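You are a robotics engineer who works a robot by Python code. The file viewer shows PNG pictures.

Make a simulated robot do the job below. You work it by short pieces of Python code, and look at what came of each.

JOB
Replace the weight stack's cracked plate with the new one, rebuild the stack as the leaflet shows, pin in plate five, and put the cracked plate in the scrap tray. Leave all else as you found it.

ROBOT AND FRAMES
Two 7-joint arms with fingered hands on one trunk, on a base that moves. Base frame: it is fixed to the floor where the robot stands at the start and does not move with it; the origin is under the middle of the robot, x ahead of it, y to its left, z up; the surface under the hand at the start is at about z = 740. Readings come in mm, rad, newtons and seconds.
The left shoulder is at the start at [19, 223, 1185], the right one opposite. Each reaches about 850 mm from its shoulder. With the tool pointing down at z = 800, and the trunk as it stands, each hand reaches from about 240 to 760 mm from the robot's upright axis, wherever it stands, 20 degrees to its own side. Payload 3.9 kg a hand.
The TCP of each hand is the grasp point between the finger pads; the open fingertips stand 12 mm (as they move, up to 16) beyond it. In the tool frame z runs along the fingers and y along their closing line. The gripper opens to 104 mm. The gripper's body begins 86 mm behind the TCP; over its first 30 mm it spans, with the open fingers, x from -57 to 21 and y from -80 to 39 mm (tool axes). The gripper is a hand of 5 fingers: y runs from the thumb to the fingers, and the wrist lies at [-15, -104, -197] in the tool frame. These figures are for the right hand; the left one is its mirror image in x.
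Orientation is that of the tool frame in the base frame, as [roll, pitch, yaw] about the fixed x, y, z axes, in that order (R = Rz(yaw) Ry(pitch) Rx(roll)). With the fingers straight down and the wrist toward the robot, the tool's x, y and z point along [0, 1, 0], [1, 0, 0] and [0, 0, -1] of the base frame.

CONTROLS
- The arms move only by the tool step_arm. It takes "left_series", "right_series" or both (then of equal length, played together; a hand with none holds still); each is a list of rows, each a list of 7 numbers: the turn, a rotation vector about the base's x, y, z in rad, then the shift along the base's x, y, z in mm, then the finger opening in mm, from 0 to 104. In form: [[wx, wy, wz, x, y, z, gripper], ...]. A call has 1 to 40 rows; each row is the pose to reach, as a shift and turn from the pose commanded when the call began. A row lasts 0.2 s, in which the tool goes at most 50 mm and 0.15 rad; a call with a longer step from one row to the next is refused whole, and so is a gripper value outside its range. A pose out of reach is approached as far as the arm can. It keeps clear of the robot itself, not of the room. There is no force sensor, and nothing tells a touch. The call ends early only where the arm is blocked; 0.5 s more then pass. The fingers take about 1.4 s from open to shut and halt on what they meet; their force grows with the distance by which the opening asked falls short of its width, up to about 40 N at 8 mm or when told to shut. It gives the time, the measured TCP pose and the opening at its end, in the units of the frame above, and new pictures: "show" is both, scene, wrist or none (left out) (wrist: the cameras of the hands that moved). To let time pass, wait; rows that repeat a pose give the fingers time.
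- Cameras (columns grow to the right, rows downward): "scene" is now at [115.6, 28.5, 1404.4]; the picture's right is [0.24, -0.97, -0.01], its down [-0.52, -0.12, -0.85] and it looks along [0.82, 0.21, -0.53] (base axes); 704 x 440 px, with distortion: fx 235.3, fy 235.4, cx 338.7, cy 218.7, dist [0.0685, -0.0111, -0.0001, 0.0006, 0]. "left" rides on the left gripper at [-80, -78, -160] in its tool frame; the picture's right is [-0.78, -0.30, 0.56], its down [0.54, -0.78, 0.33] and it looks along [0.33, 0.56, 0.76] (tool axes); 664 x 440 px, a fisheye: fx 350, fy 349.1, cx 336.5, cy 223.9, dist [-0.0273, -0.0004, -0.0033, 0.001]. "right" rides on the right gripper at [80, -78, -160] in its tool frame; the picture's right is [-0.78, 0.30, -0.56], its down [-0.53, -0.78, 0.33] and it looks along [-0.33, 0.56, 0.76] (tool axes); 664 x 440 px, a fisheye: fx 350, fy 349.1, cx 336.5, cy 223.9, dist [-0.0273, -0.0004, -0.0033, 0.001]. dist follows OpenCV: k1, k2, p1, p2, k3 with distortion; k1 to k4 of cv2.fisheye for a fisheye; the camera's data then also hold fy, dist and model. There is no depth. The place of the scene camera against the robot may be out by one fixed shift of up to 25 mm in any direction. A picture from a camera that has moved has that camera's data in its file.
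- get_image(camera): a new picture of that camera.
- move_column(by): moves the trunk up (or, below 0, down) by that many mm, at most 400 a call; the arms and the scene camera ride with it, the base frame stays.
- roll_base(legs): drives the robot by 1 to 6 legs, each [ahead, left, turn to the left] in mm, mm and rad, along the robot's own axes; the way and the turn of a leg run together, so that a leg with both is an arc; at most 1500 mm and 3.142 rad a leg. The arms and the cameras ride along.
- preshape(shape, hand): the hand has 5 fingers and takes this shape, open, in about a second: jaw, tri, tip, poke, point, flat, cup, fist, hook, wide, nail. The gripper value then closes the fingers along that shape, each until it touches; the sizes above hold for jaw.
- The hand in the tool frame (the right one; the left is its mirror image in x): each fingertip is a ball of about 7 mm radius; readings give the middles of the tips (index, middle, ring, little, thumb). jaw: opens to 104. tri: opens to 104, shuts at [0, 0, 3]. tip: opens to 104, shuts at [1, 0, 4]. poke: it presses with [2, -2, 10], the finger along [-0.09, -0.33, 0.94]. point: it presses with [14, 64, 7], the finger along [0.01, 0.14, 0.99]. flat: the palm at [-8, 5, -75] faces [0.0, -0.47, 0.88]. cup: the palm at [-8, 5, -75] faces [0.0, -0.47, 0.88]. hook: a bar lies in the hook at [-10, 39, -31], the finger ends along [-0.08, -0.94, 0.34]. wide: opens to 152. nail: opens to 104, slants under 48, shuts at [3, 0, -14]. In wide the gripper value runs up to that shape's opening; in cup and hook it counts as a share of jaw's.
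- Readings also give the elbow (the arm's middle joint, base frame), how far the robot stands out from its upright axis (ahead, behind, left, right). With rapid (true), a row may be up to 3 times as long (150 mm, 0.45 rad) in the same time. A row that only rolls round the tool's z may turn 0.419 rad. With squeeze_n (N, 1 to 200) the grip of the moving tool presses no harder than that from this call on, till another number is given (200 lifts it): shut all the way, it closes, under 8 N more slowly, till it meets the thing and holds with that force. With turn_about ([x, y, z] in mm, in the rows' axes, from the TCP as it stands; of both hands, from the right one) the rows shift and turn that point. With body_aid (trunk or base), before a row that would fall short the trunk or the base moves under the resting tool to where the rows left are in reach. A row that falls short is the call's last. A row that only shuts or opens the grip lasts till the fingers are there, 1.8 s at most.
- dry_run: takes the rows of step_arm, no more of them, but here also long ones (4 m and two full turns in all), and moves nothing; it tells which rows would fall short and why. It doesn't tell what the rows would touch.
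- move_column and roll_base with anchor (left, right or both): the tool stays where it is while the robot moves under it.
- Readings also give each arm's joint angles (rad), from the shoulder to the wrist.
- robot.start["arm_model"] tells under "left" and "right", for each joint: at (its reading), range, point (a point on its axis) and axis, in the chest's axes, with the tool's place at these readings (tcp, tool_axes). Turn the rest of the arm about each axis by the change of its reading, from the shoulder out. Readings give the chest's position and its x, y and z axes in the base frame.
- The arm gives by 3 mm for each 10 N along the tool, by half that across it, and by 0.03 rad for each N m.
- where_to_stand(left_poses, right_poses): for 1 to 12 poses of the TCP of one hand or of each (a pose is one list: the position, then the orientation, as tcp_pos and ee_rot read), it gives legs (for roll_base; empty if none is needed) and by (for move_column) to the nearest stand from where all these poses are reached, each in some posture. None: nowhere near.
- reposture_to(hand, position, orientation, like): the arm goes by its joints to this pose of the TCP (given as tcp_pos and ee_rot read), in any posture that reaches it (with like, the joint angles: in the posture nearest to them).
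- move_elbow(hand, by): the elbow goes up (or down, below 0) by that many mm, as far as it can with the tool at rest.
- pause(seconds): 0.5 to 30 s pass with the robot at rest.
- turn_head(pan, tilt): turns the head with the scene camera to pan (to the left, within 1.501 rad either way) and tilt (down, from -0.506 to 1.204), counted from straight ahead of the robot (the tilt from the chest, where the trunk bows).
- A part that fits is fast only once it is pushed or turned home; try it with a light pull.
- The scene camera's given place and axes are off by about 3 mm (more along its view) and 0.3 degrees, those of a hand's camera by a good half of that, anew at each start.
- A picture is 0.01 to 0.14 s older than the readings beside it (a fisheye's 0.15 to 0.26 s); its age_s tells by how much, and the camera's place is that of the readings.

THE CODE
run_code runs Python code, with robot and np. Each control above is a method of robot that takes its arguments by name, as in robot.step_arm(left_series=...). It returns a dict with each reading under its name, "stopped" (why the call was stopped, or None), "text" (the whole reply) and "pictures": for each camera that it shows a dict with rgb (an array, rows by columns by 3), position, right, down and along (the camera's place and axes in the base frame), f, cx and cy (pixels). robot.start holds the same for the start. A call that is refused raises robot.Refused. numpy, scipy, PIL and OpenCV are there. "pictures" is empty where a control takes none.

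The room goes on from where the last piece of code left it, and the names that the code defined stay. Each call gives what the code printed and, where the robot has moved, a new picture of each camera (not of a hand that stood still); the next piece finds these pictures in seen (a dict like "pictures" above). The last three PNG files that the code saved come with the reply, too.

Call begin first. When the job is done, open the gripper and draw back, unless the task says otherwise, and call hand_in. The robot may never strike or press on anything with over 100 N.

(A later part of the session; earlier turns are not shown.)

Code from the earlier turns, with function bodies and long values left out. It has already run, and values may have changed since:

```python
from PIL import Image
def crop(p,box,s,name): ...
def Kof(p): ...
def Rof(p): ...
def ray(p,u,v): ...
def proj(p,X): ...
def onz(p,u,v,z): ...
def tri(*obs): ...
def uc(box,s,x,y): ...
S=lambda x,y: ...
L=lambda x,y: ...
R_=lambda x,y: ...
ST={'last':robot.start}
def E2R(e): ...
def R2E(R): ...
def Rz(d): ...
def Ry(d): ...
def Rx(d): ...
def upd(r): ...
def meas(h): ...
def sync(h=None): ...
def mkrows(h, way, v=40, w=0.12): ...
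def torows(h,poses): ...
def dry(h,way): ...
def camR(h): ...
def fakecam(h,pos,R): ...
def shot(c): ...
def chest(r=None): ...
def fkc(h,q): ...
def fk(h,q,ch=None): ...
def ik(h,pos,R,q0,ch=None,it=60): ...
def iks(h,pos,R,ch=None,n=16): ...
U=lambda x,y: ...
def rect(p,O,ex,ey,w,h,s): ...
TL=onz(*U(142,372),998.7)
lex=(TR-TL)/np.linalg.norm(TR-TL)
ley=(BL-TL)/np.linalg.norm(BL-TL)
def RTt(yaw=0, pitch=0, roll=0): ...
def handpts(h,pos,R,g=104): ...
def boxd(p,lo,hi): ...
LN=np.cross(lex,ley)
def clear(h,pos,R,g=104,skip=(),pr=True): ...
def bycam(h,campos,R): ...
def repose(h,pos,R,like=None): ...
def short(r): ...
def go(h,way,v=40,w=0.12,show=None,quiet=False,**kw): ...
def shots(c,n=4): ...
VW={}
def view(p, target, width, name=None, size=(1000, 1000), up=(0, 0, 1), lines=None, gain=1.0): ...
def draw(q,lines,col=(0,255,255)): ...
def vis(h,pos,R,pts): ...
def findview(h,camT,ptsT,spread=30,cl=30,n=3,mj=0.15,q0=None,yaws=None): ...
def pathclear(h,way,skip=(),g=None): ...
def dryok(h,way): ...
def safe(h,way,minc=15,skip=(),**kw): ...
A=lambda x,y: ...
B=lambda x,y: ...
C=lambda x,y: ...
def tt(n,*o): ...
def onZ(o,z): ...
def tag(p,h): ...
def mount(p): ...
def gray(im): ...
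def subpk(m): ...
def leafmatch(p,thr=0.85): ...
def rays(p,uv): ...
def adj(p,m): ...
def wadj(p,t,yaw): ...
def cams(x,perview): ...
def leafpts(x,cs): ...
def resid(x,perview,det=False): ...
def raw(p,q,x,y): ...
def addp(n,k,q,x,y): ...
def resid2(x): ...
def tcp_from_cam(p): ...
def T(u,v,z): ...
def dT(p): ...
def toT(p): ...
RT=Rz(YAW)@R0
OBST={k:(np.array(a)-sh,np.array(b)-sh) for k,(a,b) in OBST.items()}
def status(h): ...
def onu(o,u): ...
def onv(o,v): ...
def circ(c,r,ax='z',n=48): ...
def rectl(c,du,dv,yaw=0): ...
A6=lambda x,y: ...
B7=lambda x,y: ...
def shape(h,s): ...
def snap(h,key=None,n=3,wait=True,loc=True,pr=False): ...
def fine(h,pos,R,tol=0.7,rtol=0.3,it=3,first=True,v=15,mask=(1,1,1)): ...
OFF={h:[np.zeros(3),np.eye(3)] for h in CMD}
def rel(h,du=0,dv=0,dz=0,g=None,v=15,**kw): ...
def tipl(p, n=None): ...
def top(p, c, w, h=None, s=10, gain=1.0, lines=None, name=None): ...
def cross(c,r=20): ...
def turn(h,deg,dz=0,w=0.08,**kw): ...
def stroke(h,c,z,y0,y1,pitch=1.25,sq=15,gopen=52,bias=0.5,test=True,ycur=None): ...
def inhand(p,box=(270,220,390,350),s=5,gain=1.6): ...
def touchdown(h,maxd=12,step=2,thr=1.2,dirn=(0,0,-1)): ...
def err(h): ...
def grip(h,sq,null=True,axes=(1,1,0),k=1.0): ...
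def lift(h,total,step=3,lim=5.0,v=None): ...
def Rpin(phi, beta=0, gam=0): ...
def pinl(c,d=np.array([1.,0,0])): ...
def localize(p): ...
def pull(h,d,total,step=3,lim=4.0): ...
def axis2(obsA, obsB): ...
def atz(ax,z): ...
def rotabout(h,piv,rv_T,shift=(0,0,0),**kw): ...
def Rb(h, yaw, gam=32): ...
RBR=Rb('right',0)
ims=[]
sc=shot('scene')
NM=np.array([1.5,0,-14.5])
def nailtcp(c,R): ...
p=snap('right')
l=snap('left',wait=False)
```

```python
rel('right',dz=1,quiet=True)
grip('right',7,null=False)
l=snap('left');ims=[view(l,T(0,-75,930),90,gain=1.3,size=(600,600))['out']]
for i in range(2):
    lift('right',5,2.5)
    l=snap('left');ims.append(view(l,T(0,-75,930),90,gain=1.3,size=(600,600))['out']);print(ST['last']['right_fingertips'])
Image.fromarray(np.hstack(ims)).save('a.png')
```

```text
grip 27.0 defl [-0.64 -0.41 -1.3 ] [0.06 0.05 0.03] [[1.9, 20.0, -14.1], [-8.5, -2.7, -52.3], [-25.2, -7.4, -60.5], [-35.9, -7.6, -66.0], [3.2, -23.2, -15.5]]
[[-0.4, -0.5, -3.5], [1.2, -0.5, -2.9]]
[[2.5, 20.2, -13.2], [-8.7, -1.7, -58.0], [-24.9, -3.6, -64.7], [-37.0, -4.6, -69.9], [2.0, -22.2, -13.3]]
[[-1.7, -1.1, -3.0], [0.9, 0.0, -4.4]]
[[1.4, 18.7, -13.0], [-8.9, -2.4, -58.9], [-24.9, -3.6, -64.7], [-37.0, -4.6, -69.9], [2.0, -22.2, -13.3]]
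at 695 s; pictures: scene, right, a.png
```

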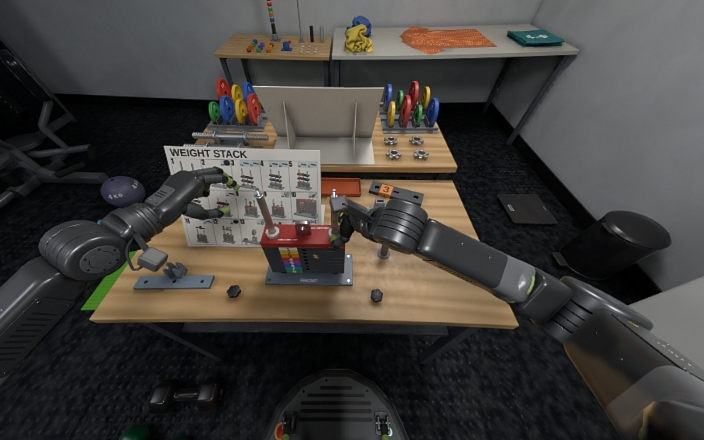

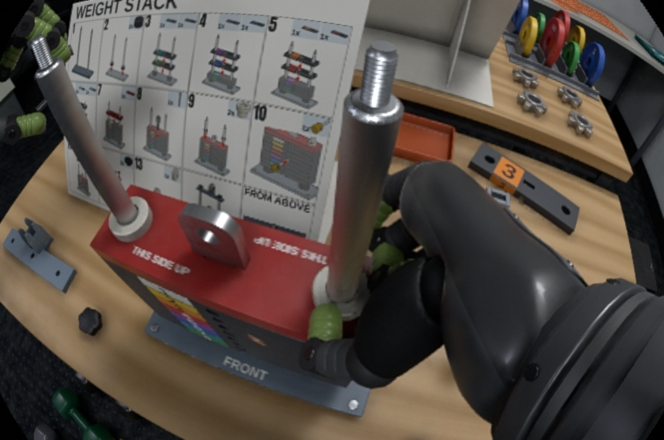

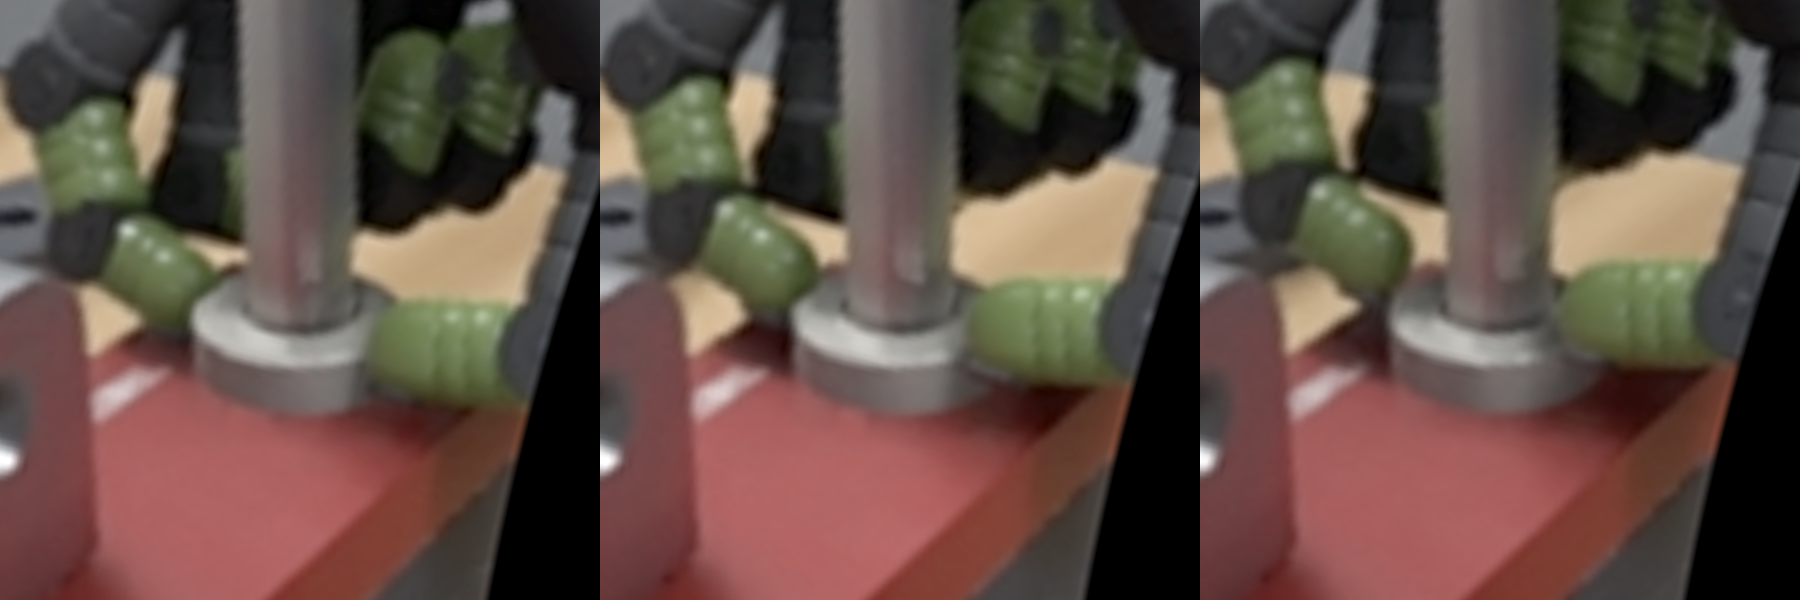

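```python
go('right',[(None,None,44)],quiet=True);rel('right',dz=10,v=5,quiet=True);rel('right',dv=-70,dz=15,v=15,quiet=True)
go('right',[(T(-10,-170,1050),RTt(0,0,10))],v=25,quiet=True)
shape('right','tri');go('right',[(None,None,40)],quiet=True)
OBST['lug']=(np.array([-5,-18,918]),np.array([5,18,968]))
safe('right',[(T(0,-150,1110),RT),(T(0,0,1110),RT),(T(0,0,1000),RT)],v=25)
OFF['right']=[np.zeros(3),np.eye(3)]
p=fine('right',T(0.5,0,985),RT,it=2)
l=snap('left',wait=False)
def vrect(u,v0,v1,z0,z1): return [T(u,v0,z0),T(u,v1,z0),T(u,v1,z1),T(u,v0,z1),T(u,v0,z0)]
ls=[vrect(-3.8,-17.5,17.5,919,966),vrect(4.5,-17.5,17.5,919,966),circ((-3.8,0.5,947.5),6.5,'u')]+tipl(p)
view(l,T(0,0,955),110,'a',gain=1.3,size=(700,700),lines=ls);view(p,T(0,0,955),110,'b',gain=1.3,size=(700,700),lines=ls);
```

```text
min clear 22 at [   0.      0.   1041.25]
clear {'rodL': (55, 0), 'rodR': (22, 3)}
every row is in reach
right t 706.6 T [  1.3    0.77 998.  ] err [ 1.3   0.77 -2.  ] rot [ 0.    0.03 -0.15] g 39.6 q [ 1.64  0.11 -1.63  1.8   0.96 -1.6   1.72]
 fine right feat 83 err [ 1.8   0.61 -0.85] rot [ 0.02  0.01 -0.16]
 fine right feat 85 err [ 0.41 -0.89  1.26] rot [ 0.01 -0.02  0.41]
 fine right feat 83 err [-0.21  0.13  0.25] rot [-0.04  0.06 -0.17]
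at 710 s; pictures: scene, right, a.png, b.png
```

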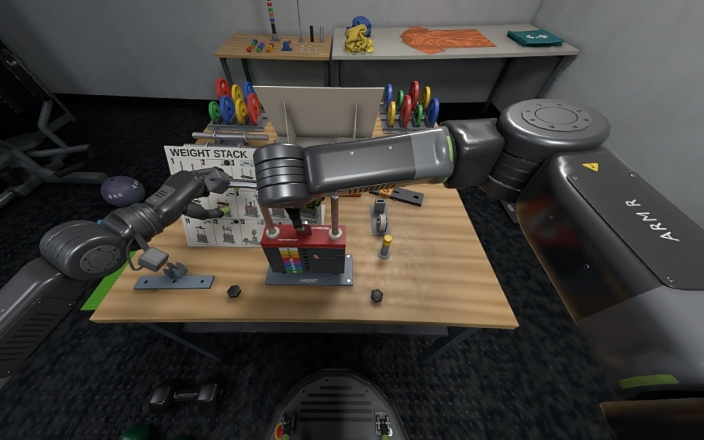

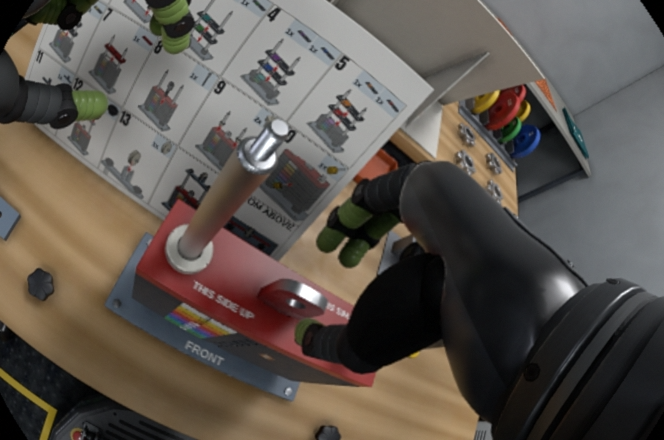

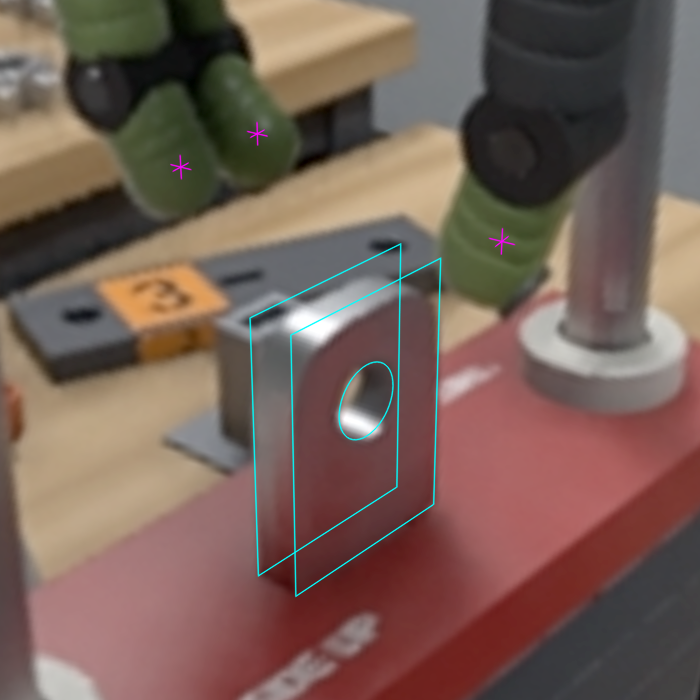

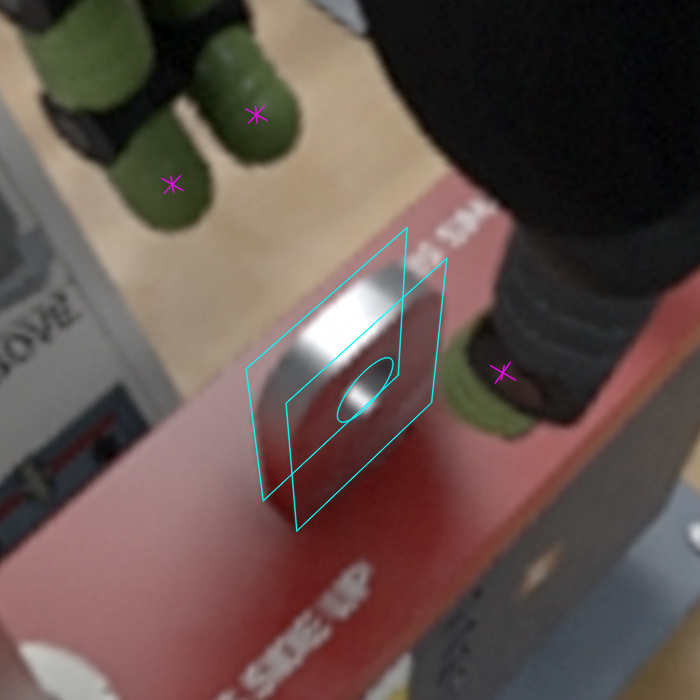

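```python
fine('right',T(0.4,0.3,938),RT,v=10,it=2)
grip('right',20)
p=snap('right','stem_grip',pr=True)
if lift('right',12,3):
    l=snap('left');view(l,T(0,0,950),110,'a',gain=1.3,size=(600,600))
    lift('right',110,10)
p=snap('right',pr=True);l=snap('left',wait=False);view(l,T(0,0,990),220,'b',gain=1.3,size=(800,800));
```

```text
fine right feat 58 err [-0.93 -0.11  0.14] rot [-0.05  0.08 -0.17]
 fine right feat 58 err [-0.34 -0.29  0.27] rot [-0.05  0.08 -0.16]
grip 4.2 defl [ 0.02 -0.1  -0.3 ] [-0.   -0.06 -0.  ] [[8.9, 7.5, 3.5], [-8.0, 7.9, 4.4], [-24.8, -6.6, -59.8], [-36.2, -8.0, -65.9], [0.8, -9.0, 2.3]]
 snap right feat 58 cam [  0.31   0.3  938.01] read [ -0.28  -0.71 938.1 ] cmd [ -0.69   0.63 937.53]
[[1.8, 1.7, -2.3], [0.9, 1.1, -2.6], [2.5, 0.7, -1.2], [0.6, 1.6, -1.9]]
[[0.6, 0.8, -2.3], [0.5, -0.3, -2.2], [1.6, 2.2, -2.2], [0.9, 2.2, -1.4], [1.4, 0.9, -3.6], [0.2, 2.4, -3.5], [0.4, -0.6, -1.6], [0.0, 2.4, -1.5], [1.1, 1.8, -1.8], [0.4, 1.2, -1.3], [0.5, 2.7, -0.2]]
 snap right feat 86 cam [  -0.76    2.27 1059.99] read [  -0.05    1.56 1060.  ] cmd [  -0.69    0.63 1059.53]
at 732 s; pictures: scene, right, a.png, b.png
```

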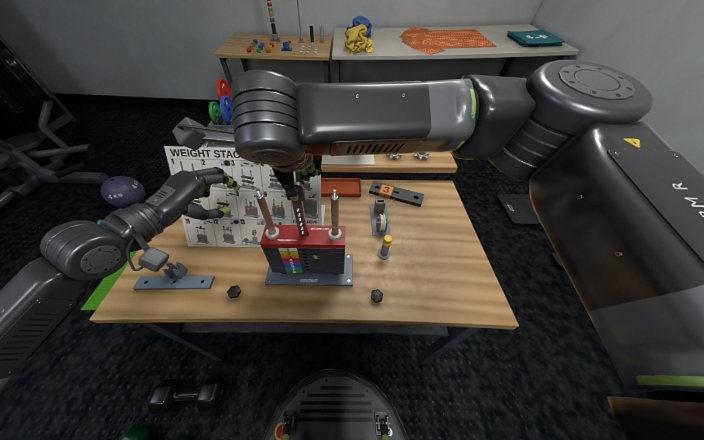

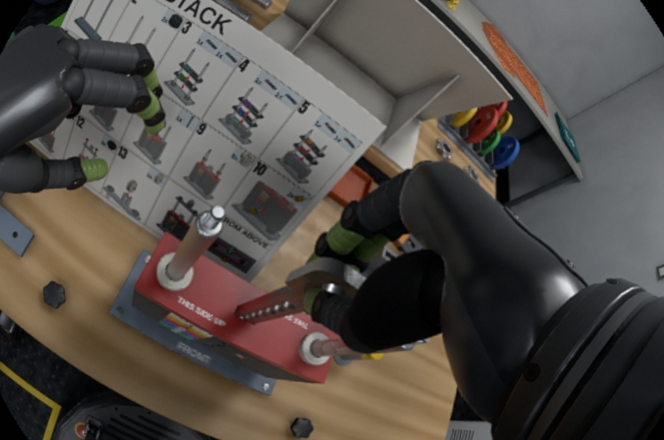

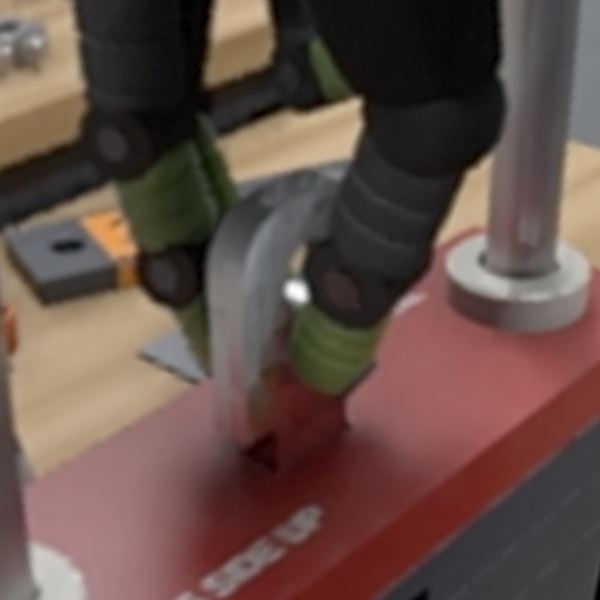

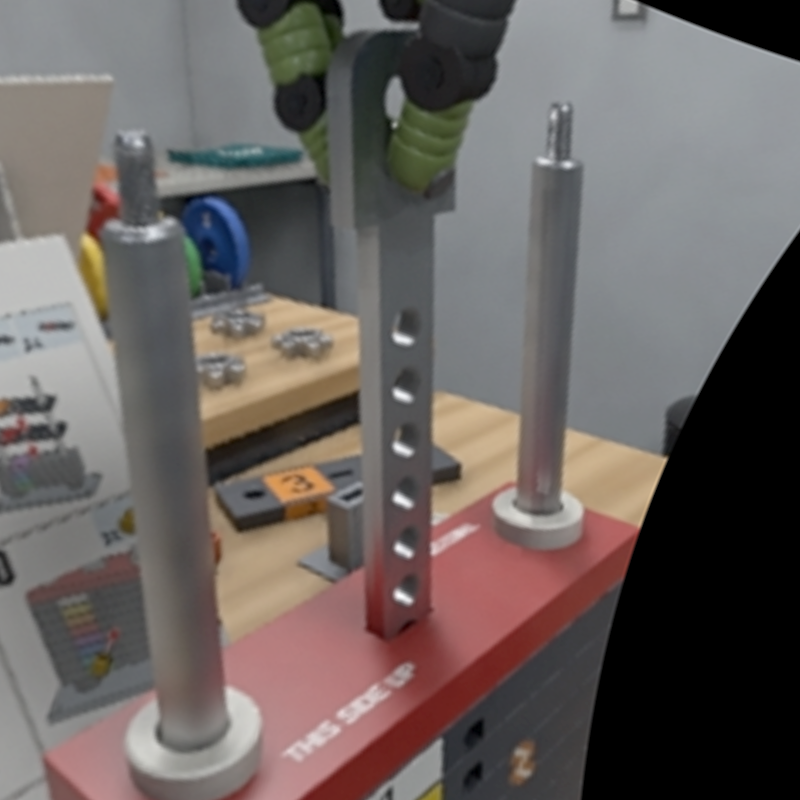

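```python
lift('right',45,7.5)
p=snap('right','stem_inhand',pr=True);l=snap('left',wait=False)
view(l,T(0,0,950),130,'a',gain=1.3,size=(800,900));view(p,T(0,0,950),130,'b',gain=1.3,size=(800,900));
```

```text
[[1.4, 1.1, -1.3], [-0.0, 3.1, -2.0], [1.1, 0.2, -1.6], [-0.8, 0.9, -2.4], [0.6, 1.4, -2.2], [-1.0, 1.5, -2.2]]
 snap right feat 100 cam [  -1.4     2.61 1103.86] read [  -1.3     0.54 1103.1 ] cmd [  -0.69    0.63 1104.53]
at 738 s; pictures: scene, right, a.png, b.png
```

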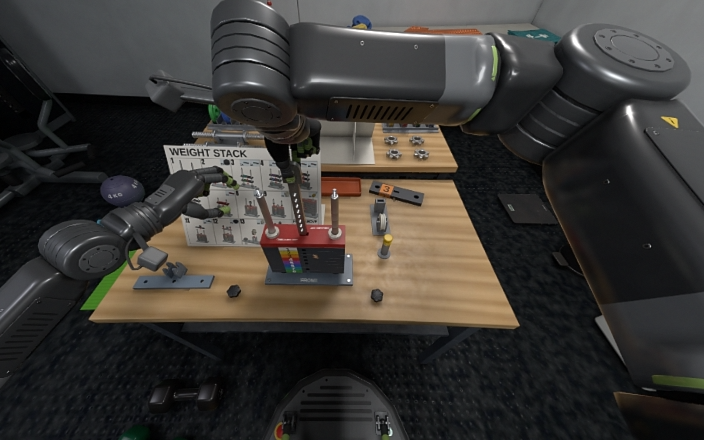

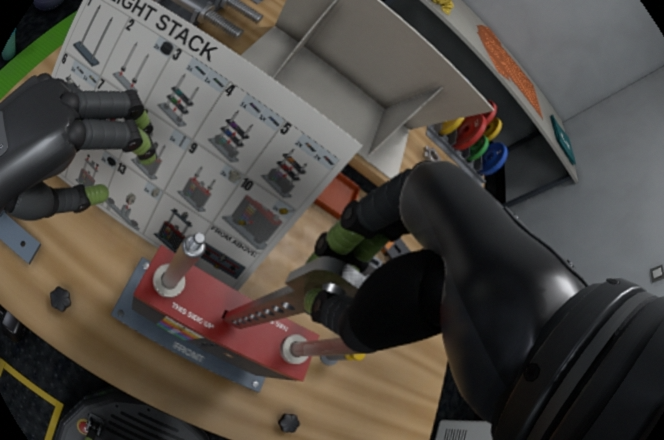

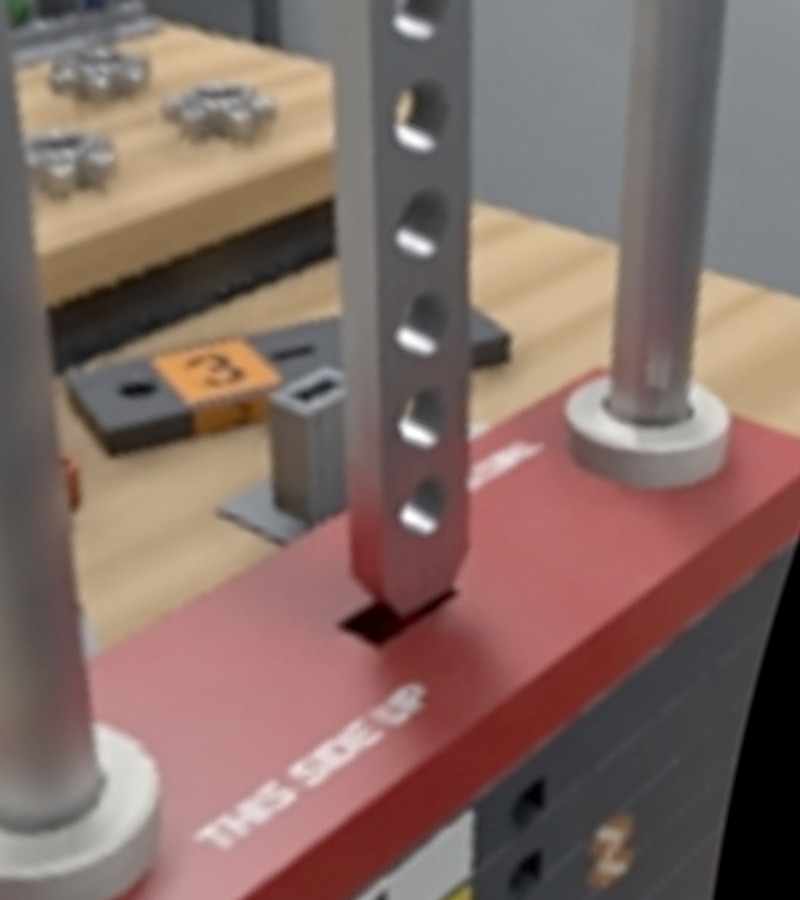

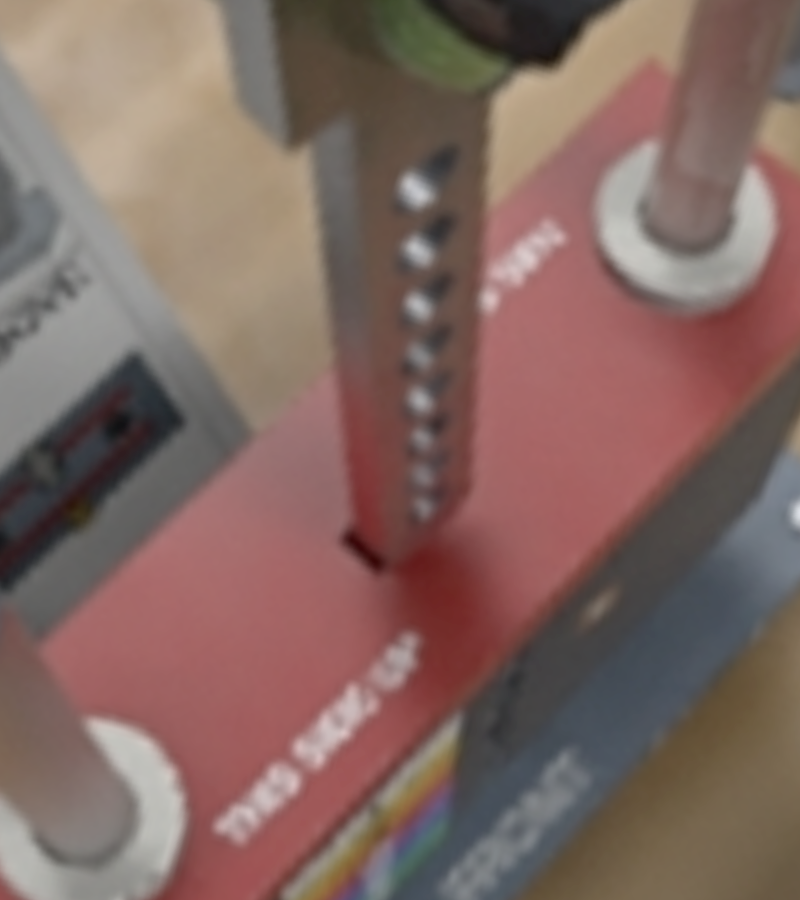

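```python
ax=axis2((VW['a'],(374,0),(382,585)),(VW['b'],(356,120),(386,555)));print(ax[1],atz(ax,1080),atz(ax,930))
ax2=axis2((VW['a'],(473,0),(467,545)),(VW['b'],(492,100),(470,490)));print(ax2[1],atz(ax2,1080),atz(ax2,930))
ax3=axis2((VW['a'],(334,0),(352,570)),(VW['b'],(312,140),(352,525)));print(ax3[1],atz(ax3,1080),atz(ax3,930))
print(onu(A(403,617),-6),onu(A(453,585),-6),onu(A(382,597),-6),onu(A(423,505),-6),onu(A(421,115),-5.5))
print('slot',onZ(A(339,626),918.2),onZ(A(381,644),918.2),onZ(A(457,593),918.2),onZ(B(342,541),918.2),onZ(B(379,572),918.2))
print(toT(p['ep']))
```

```text
[-0.05  0.07  1.  ] [  -6.41   13.01 1080.  ] [  1.76   2.68 930.  ]
[-0.09  0.12  0.99] [   3.91  -20.21 1080.  ] [ 17.04 -39.15 930.  ]
[ 0.02 -0.    1.  ] [   4.37    9.83 1080.  ] [  1.31  10.45 930.  ]
[ -6.     6.09 922.99] [ -6.    -6.94 922.76] [ -6.    11.27 929.68] [ -6.     1.19 942.49] [  -5.5     1.74 1007.47]
slot [  4.91  10.11 918.2 ] [ -3.89   9.25 918.2 ] [ -3.86 -10.73 918.2 ] [  3.64  11.   918.2 ] [ -5.02  10.62 918.2 ]
[  -1.37    2.09 1103.67]
at 738 s; pictures: none, as the robot has not moved
```

```python
h8=tt('h8',A(423,505),B(429,504));h4=tt('h4',A(421,115),B(429,342))
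tl=lambda X,p:p['eR'].T@(T(*X)-p['ep'])
print(tl(h8,p),tl(h4,p))
rel('right',dz=20,v=10,quiet=True)
way=[(T(90,0,1130),RT),(T(100,-60,1230),RT),(T(150,-150,1200),RT),(T(237,-226.5,1050),RT)]
# clearance of the hanging stem itself
def stemclear(way,L=181):
    m=1e9
    for pos,R,g in mkrows('right',way,v=8):
        for s in np.linspace(20,L,10):
            x=pos+R@[0,0,s];d=min([boxd(toT(x),*OBST[k]) for k in ('rodL','rodR','plates','post','cradle')]+[boxd(np.array([(x-TL)@lex,(x-TL)@ley,(x-TL)@LN]),[0,0,-2],[420,304,2])])
            if d<m: m=d;at=toT(x)
    print('stem clear',m-11,at)
stemclear(way)
way=[(T(-60,0,1125),RT),(T(-60,-150,1125),RT),(T(60,-190,1110),RT),(T(237,-226.5,1050),RT)]
stemclear(way);pathclear('right',way);dryok('right',way+[(T(237,-226.5,920),RT)])
```

```text
h8 [ -7.86   2.34 943.75] [4.2, 4.1]
h4 [  -6.15    1.61 1007.57] [4.1, 4.3]
[  0.46  -6.33 159.92] [-0.36 -4.68 96.1 ]
stem clear 6.9872921118935665 [  7.04   0.61 943.99]
stem clear 6.590138877624668 [ -7.94   0.58 943.59]
min clear 63 at [ -15.52    0.47 1124.65]
clear {}
every row is in reach
at 739 s; pictures: scene, right
```

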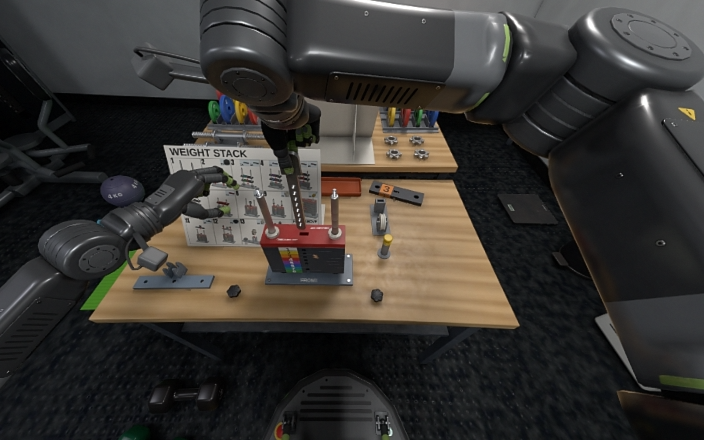

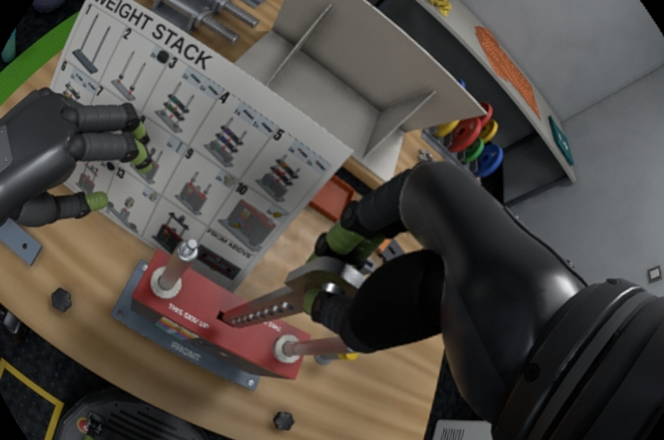

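```python
OBST.pop('lug')
go('right',way,v=20)
OFF['right']=[np.zeros(3),np.eye(3)]
p=fine('right',T(239,-226.5,990),RT,v=12,it=2)
l=snap('left',wait=False)
def steml(p,off=(0,0)):
    out=[]
    f=lambda x,y,z:p['ep']+p['eR']@np.array([x+off[0]*z/181,y+(off[1]-2.6)*z/181,z])
    for y in (-4,4): out.append([f(-10,y,20),f(-10,y,174),f(-6.5,y,181),f(6.5,y,181),f(10,y,174),f(10,y,20)])
    return out
ls=steml(p)+[(rectl((237,-226.6,797),9.3,21.2),(255,0,255))]
view(l,T(237,-226,815),90,'a',gain=1.3,size=(700,700),lines=ls);view(p,T(237,-226,810),80,'b',gain=1.3,size=(700,700),lines=ls);view(p,T(237,-226,810),80,'c',gain=1.3,size=(700,700));
```

```text
right t 744.9 T [ 237.67 -227.16 1048.1 ] err [ 0.67 -0.66 -1.9 ] rot [ 0.    0.09 -0.26] g 2.3 q [ 1.66  0.45 -1.54  1.16  1.16 -1.18  0.79]
 fine right feat 0 err [ 0.15  0.36 -0.42] rot [-0.02  0.09 -0.24]
at 747 s; pictures: scene, right, a.png, b.png, c.png
```

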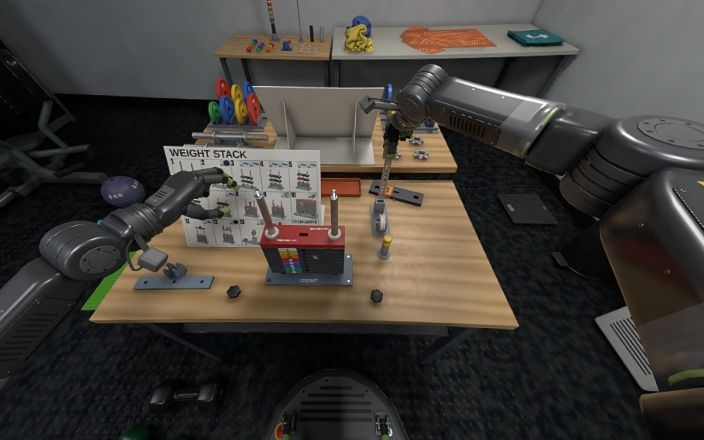

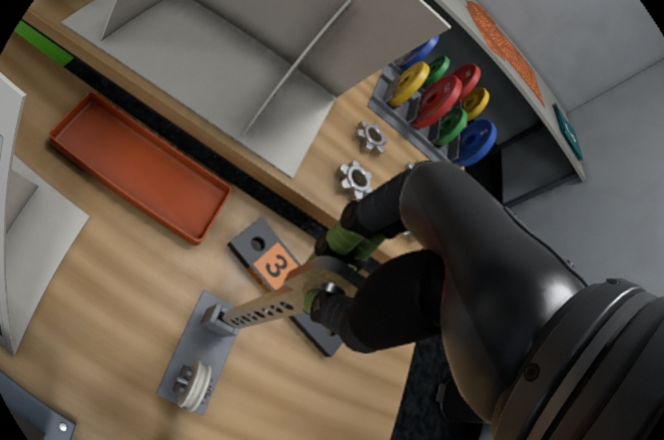

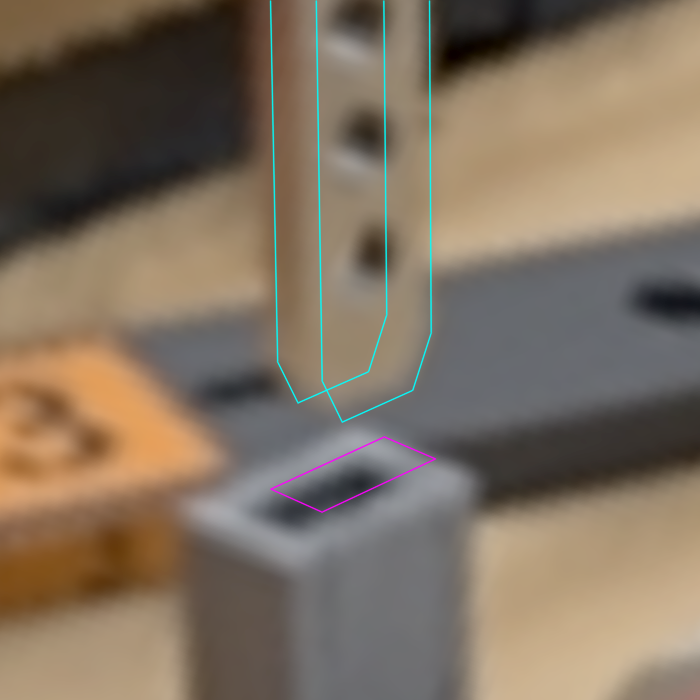

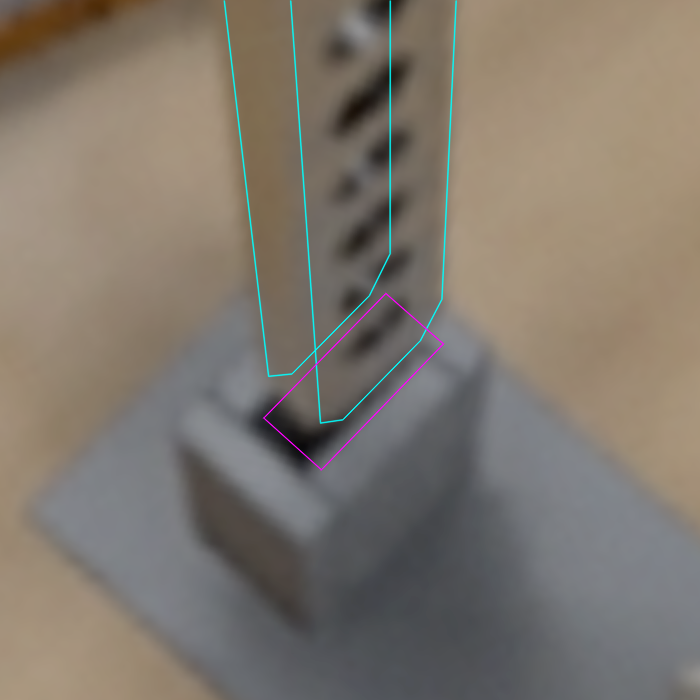

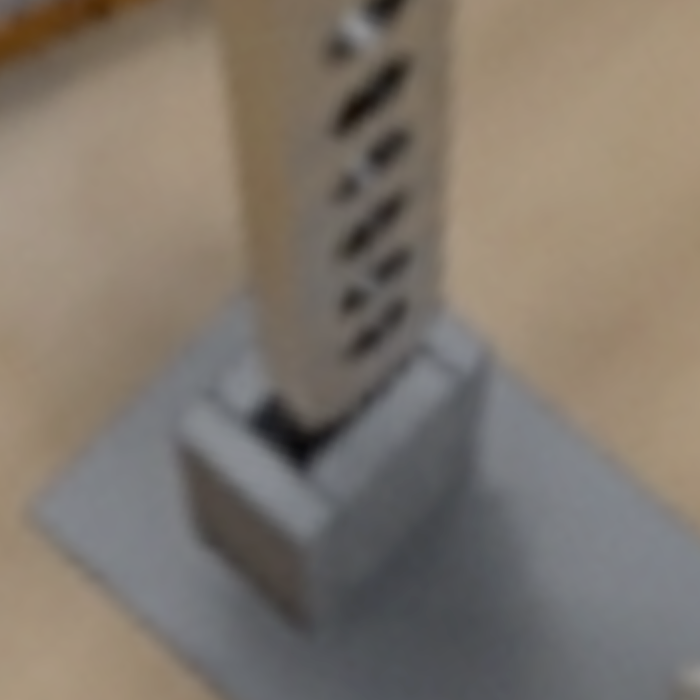

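```python
c1=tt('BL',A(187,512),B(178,425));c2=tt('FL',A(298,565),B(320,535));c3=tt('FR',A(477,487),B(492,357));print((c1+c3)/2)
tt('h8',A(365,262),B(377,330));tt('h7',A(360,143),B(376,283))
rel('right',du=1.3,dv=1.4,dz=-9,v=4)
p=snap('right',pr=True);l=snap('left',wait=False)
view(l,T(237,-226,805),70,'a',gain=1.3,size=(700,700));view(p,T(237,-226,800),70,'b',gain=1.3,size=(700,700));
```

```text
BL [ 249.49 -208.93  793.37] [2.4, 2.6]
FL [ 228.71 -209.93  792.92] [10.5, 11.4]
FR [ 227.82 -240.8   793.11] [1.7, 1.9]
[ 238.65 -224.86  793.24]
h8 [ 232.49 -224.75  829.25] [3.7, 4.3]
h7 [ 232.56 -224.18  845.74] [5.3, 6.4]
right t 747.9 T [ 240.01 -224.75  979.9 ] err [-0.29  0.35 -1.1 ] rot [ 0.    0.09 -0.38] g 2.3 q [ 1.57  0.44 -1.6   1.14  1.1  -1.06  0.85]
 snap right feat 0 cam [ 242.17 -224.53  981.45] read [ 240.14 -224.32  979.8 ] cmd [ 240.3 -225.1  981. ]
at 748 s; pictures: scene, right, a.png, b.png
```

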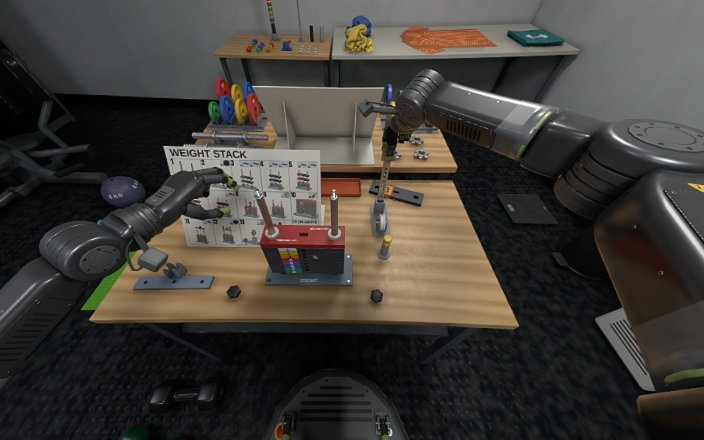

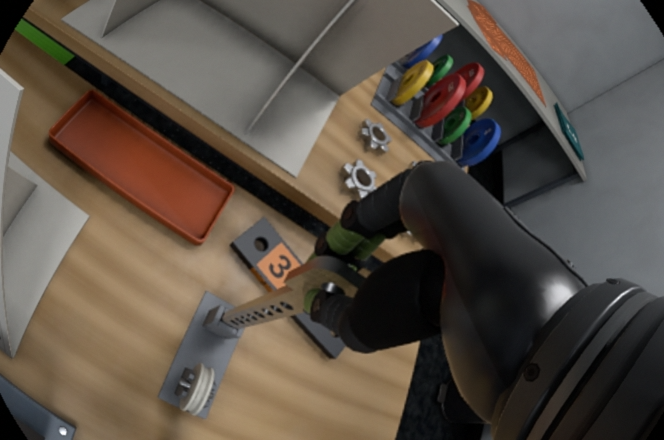

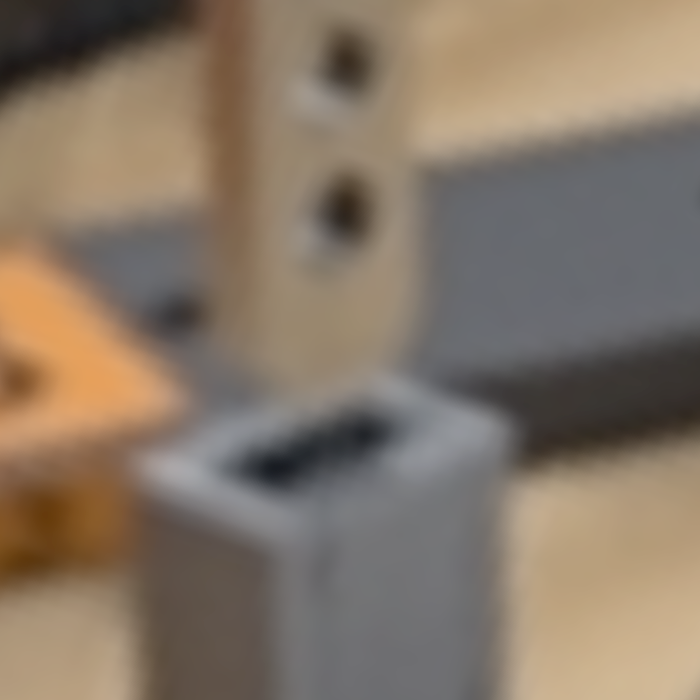

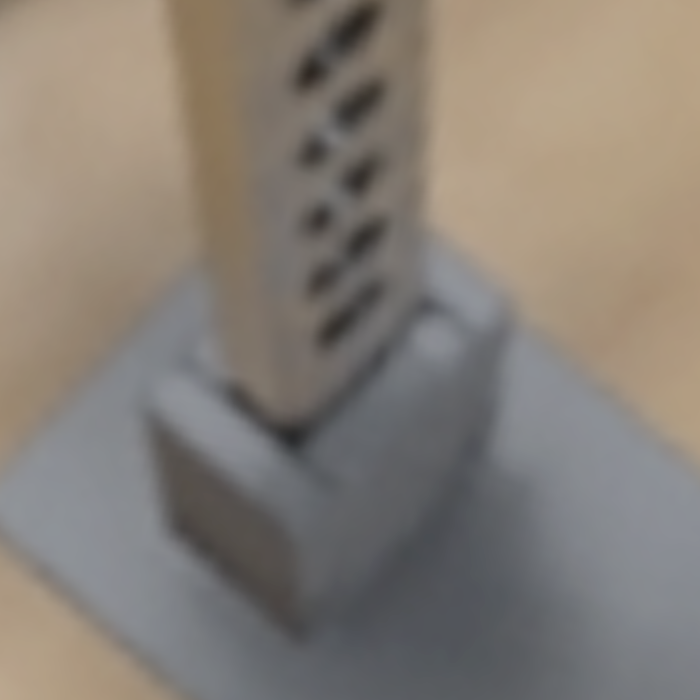

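```python
rel('right',du=0.4,dv=-1.5,quiet=True);upd(robot.pause(seconds=0.5))
ST['e0right']=err('right')
ok=pull('right',(0,0,-1),18,2,lim=3.0)
p=snap('right',pr=True);l=snap('left',wait=False)
view(l,T(237,-226,805),70,'a',gain=1.3,size=(600,600));view(p,T(237,-226,800),70,'b',gain=1.3,size=(600,600));
```

```text
BLOCK? [[-0.5, -1.6, 0.4], [-1.9, -0.4, 0.4], [-0.8, -0.2, -1.3], [-1.7, -2.0, 0.1], [-2.5, -0.4, 1.4], [-2.1, -0.0, 3.1]]
 snap right feat 0 cam [ 240.53 -226.09  972.62] read [ 241.12 -226.59  971.8 ] cmd [ 240.7 -226.6  969. ]
at 755 s; pictures: scene, right, a.png, b.png
```

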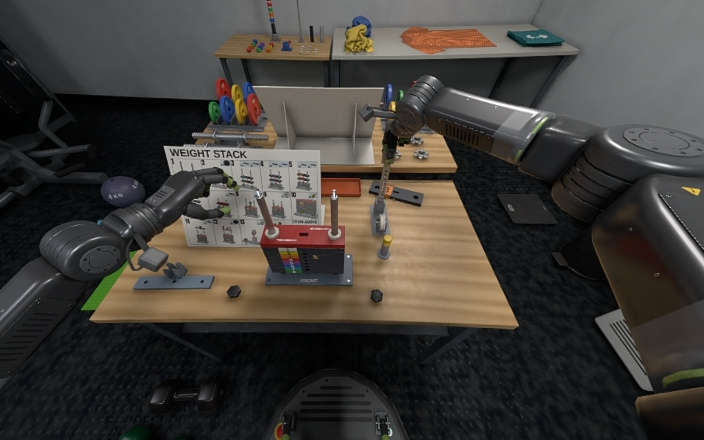

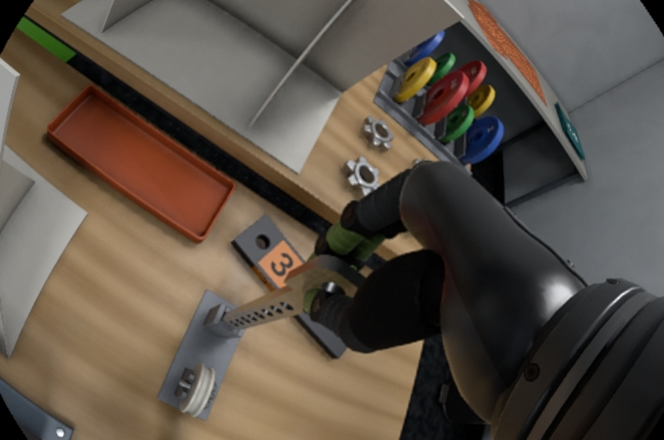

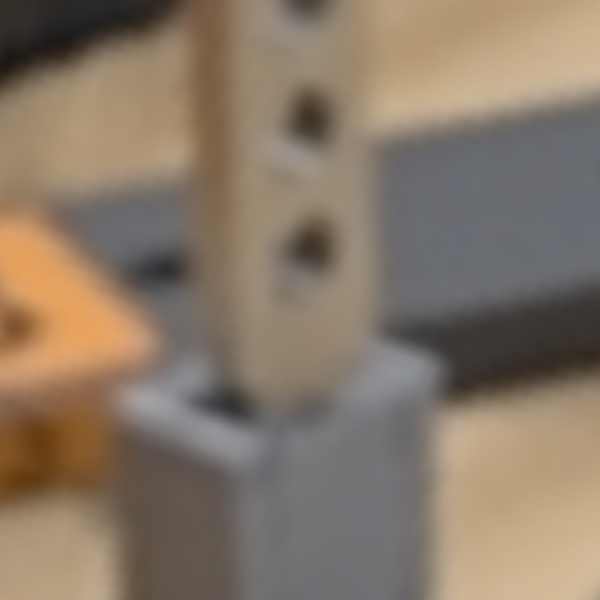

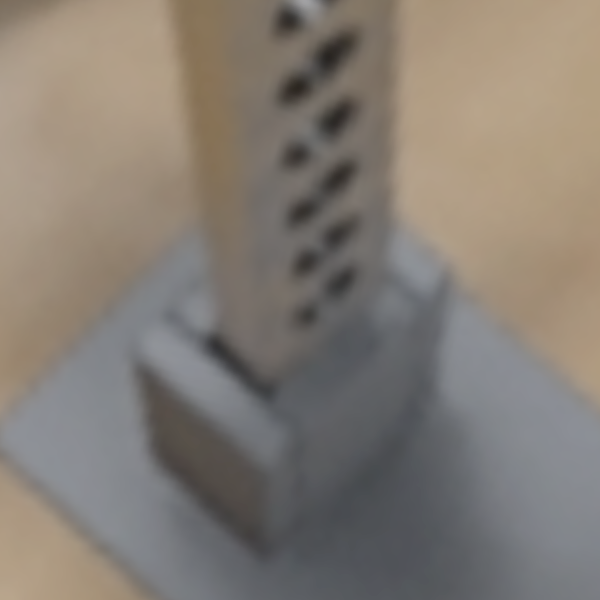

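```python
rel('right',dz=6,v=3,quiet=True);rel('right',du=1.3,quiet=True)
ok=pull('right',(0,0,-1),14,2,lim=3.2)
p=snap('right',pr=True);l=snap('left',wait=False)
view(l,T(237,-226,805),70,'a',gain=1.3,size=(600,600));view(p,T(237,-226,800),70,'b',gain=1.3,size=(600,600));
```

```text
[[-1.5, -0.5, 0.0], [-1.8, -1.2, 0.3], [-0.6, -1.0, 0.3], [-2.3, 0.5, 1.3], [-1.2, -0.4, 0.3], [-0.3, -1.3, -0.5], [-1.3, -0.0, 1.1]]
 snap right feat 0 cam [ 242.28 -227.04  963.  ] read [ 243.11 -226.37  961.8 ] cmd [ 242.  -226.6  961. ]
at 762 s; pictures: scene, right, a.png, b.png
```

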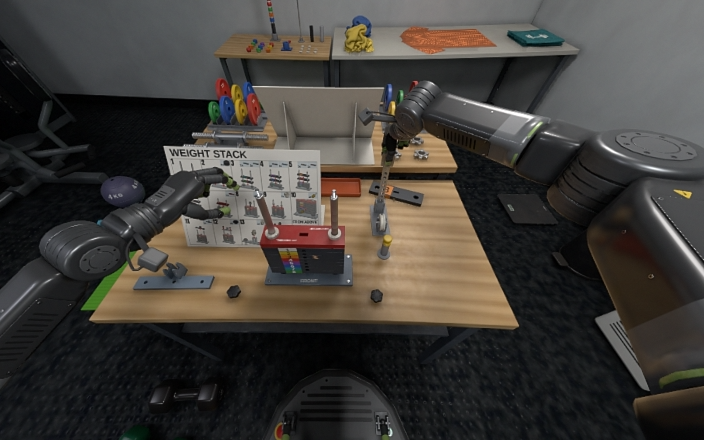

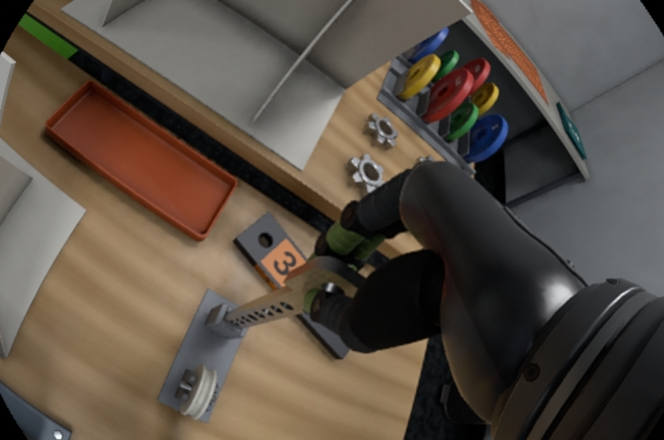

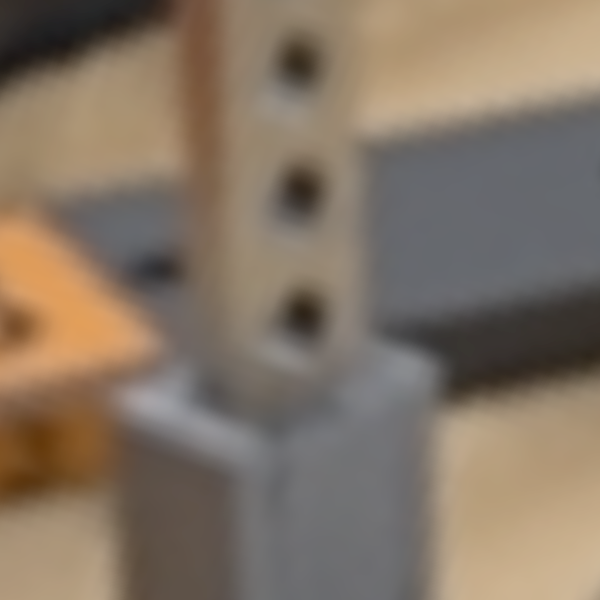

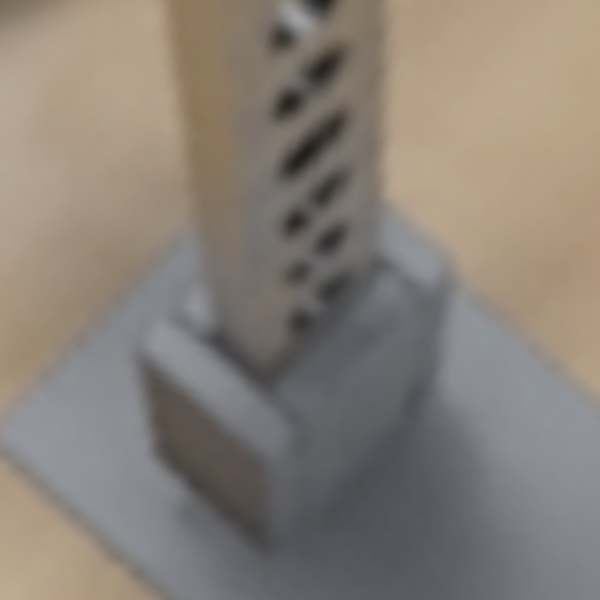

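```python
ok=pull('right',(-0.05,0.03,-1),32,4,lim=3.5)
if ok: touchdown('right',14)
p=snap('right',pr=True);STEMPOSE=toT(p['ep'])
l=snap('left',wait=False);view(l,T(237,-226,860),220,'a',gain=1.3,size=(600,700));
```

```text
[[-1.9, -0.3, 0.5], [-1.5, 0.4, 0.4], [-2.2, -0.5, 0.0], [-1.9, 0.6, 0.4], [-1.7, -0.2, 1.1], [-0.9, -0.8, 0.2], [-1.1, -0.2, -1.4], [-1.6, -0.7, -0.6]]
contact [np.float64(1.2), np.float64(2.1), np.float64(1.3), np.float64(2.2), np.float64(0.1), np.float64(0.4)] [ 241.19 -225.16  920.8 ]
 snap right feat 0 cam [ 240.53 -225.12  920.92] read [ 241.08 -225.08  920.8 ] cmd [ 240.4  -225.64  917.  ]
at 773 s; pictures: scene, right, a.png
```

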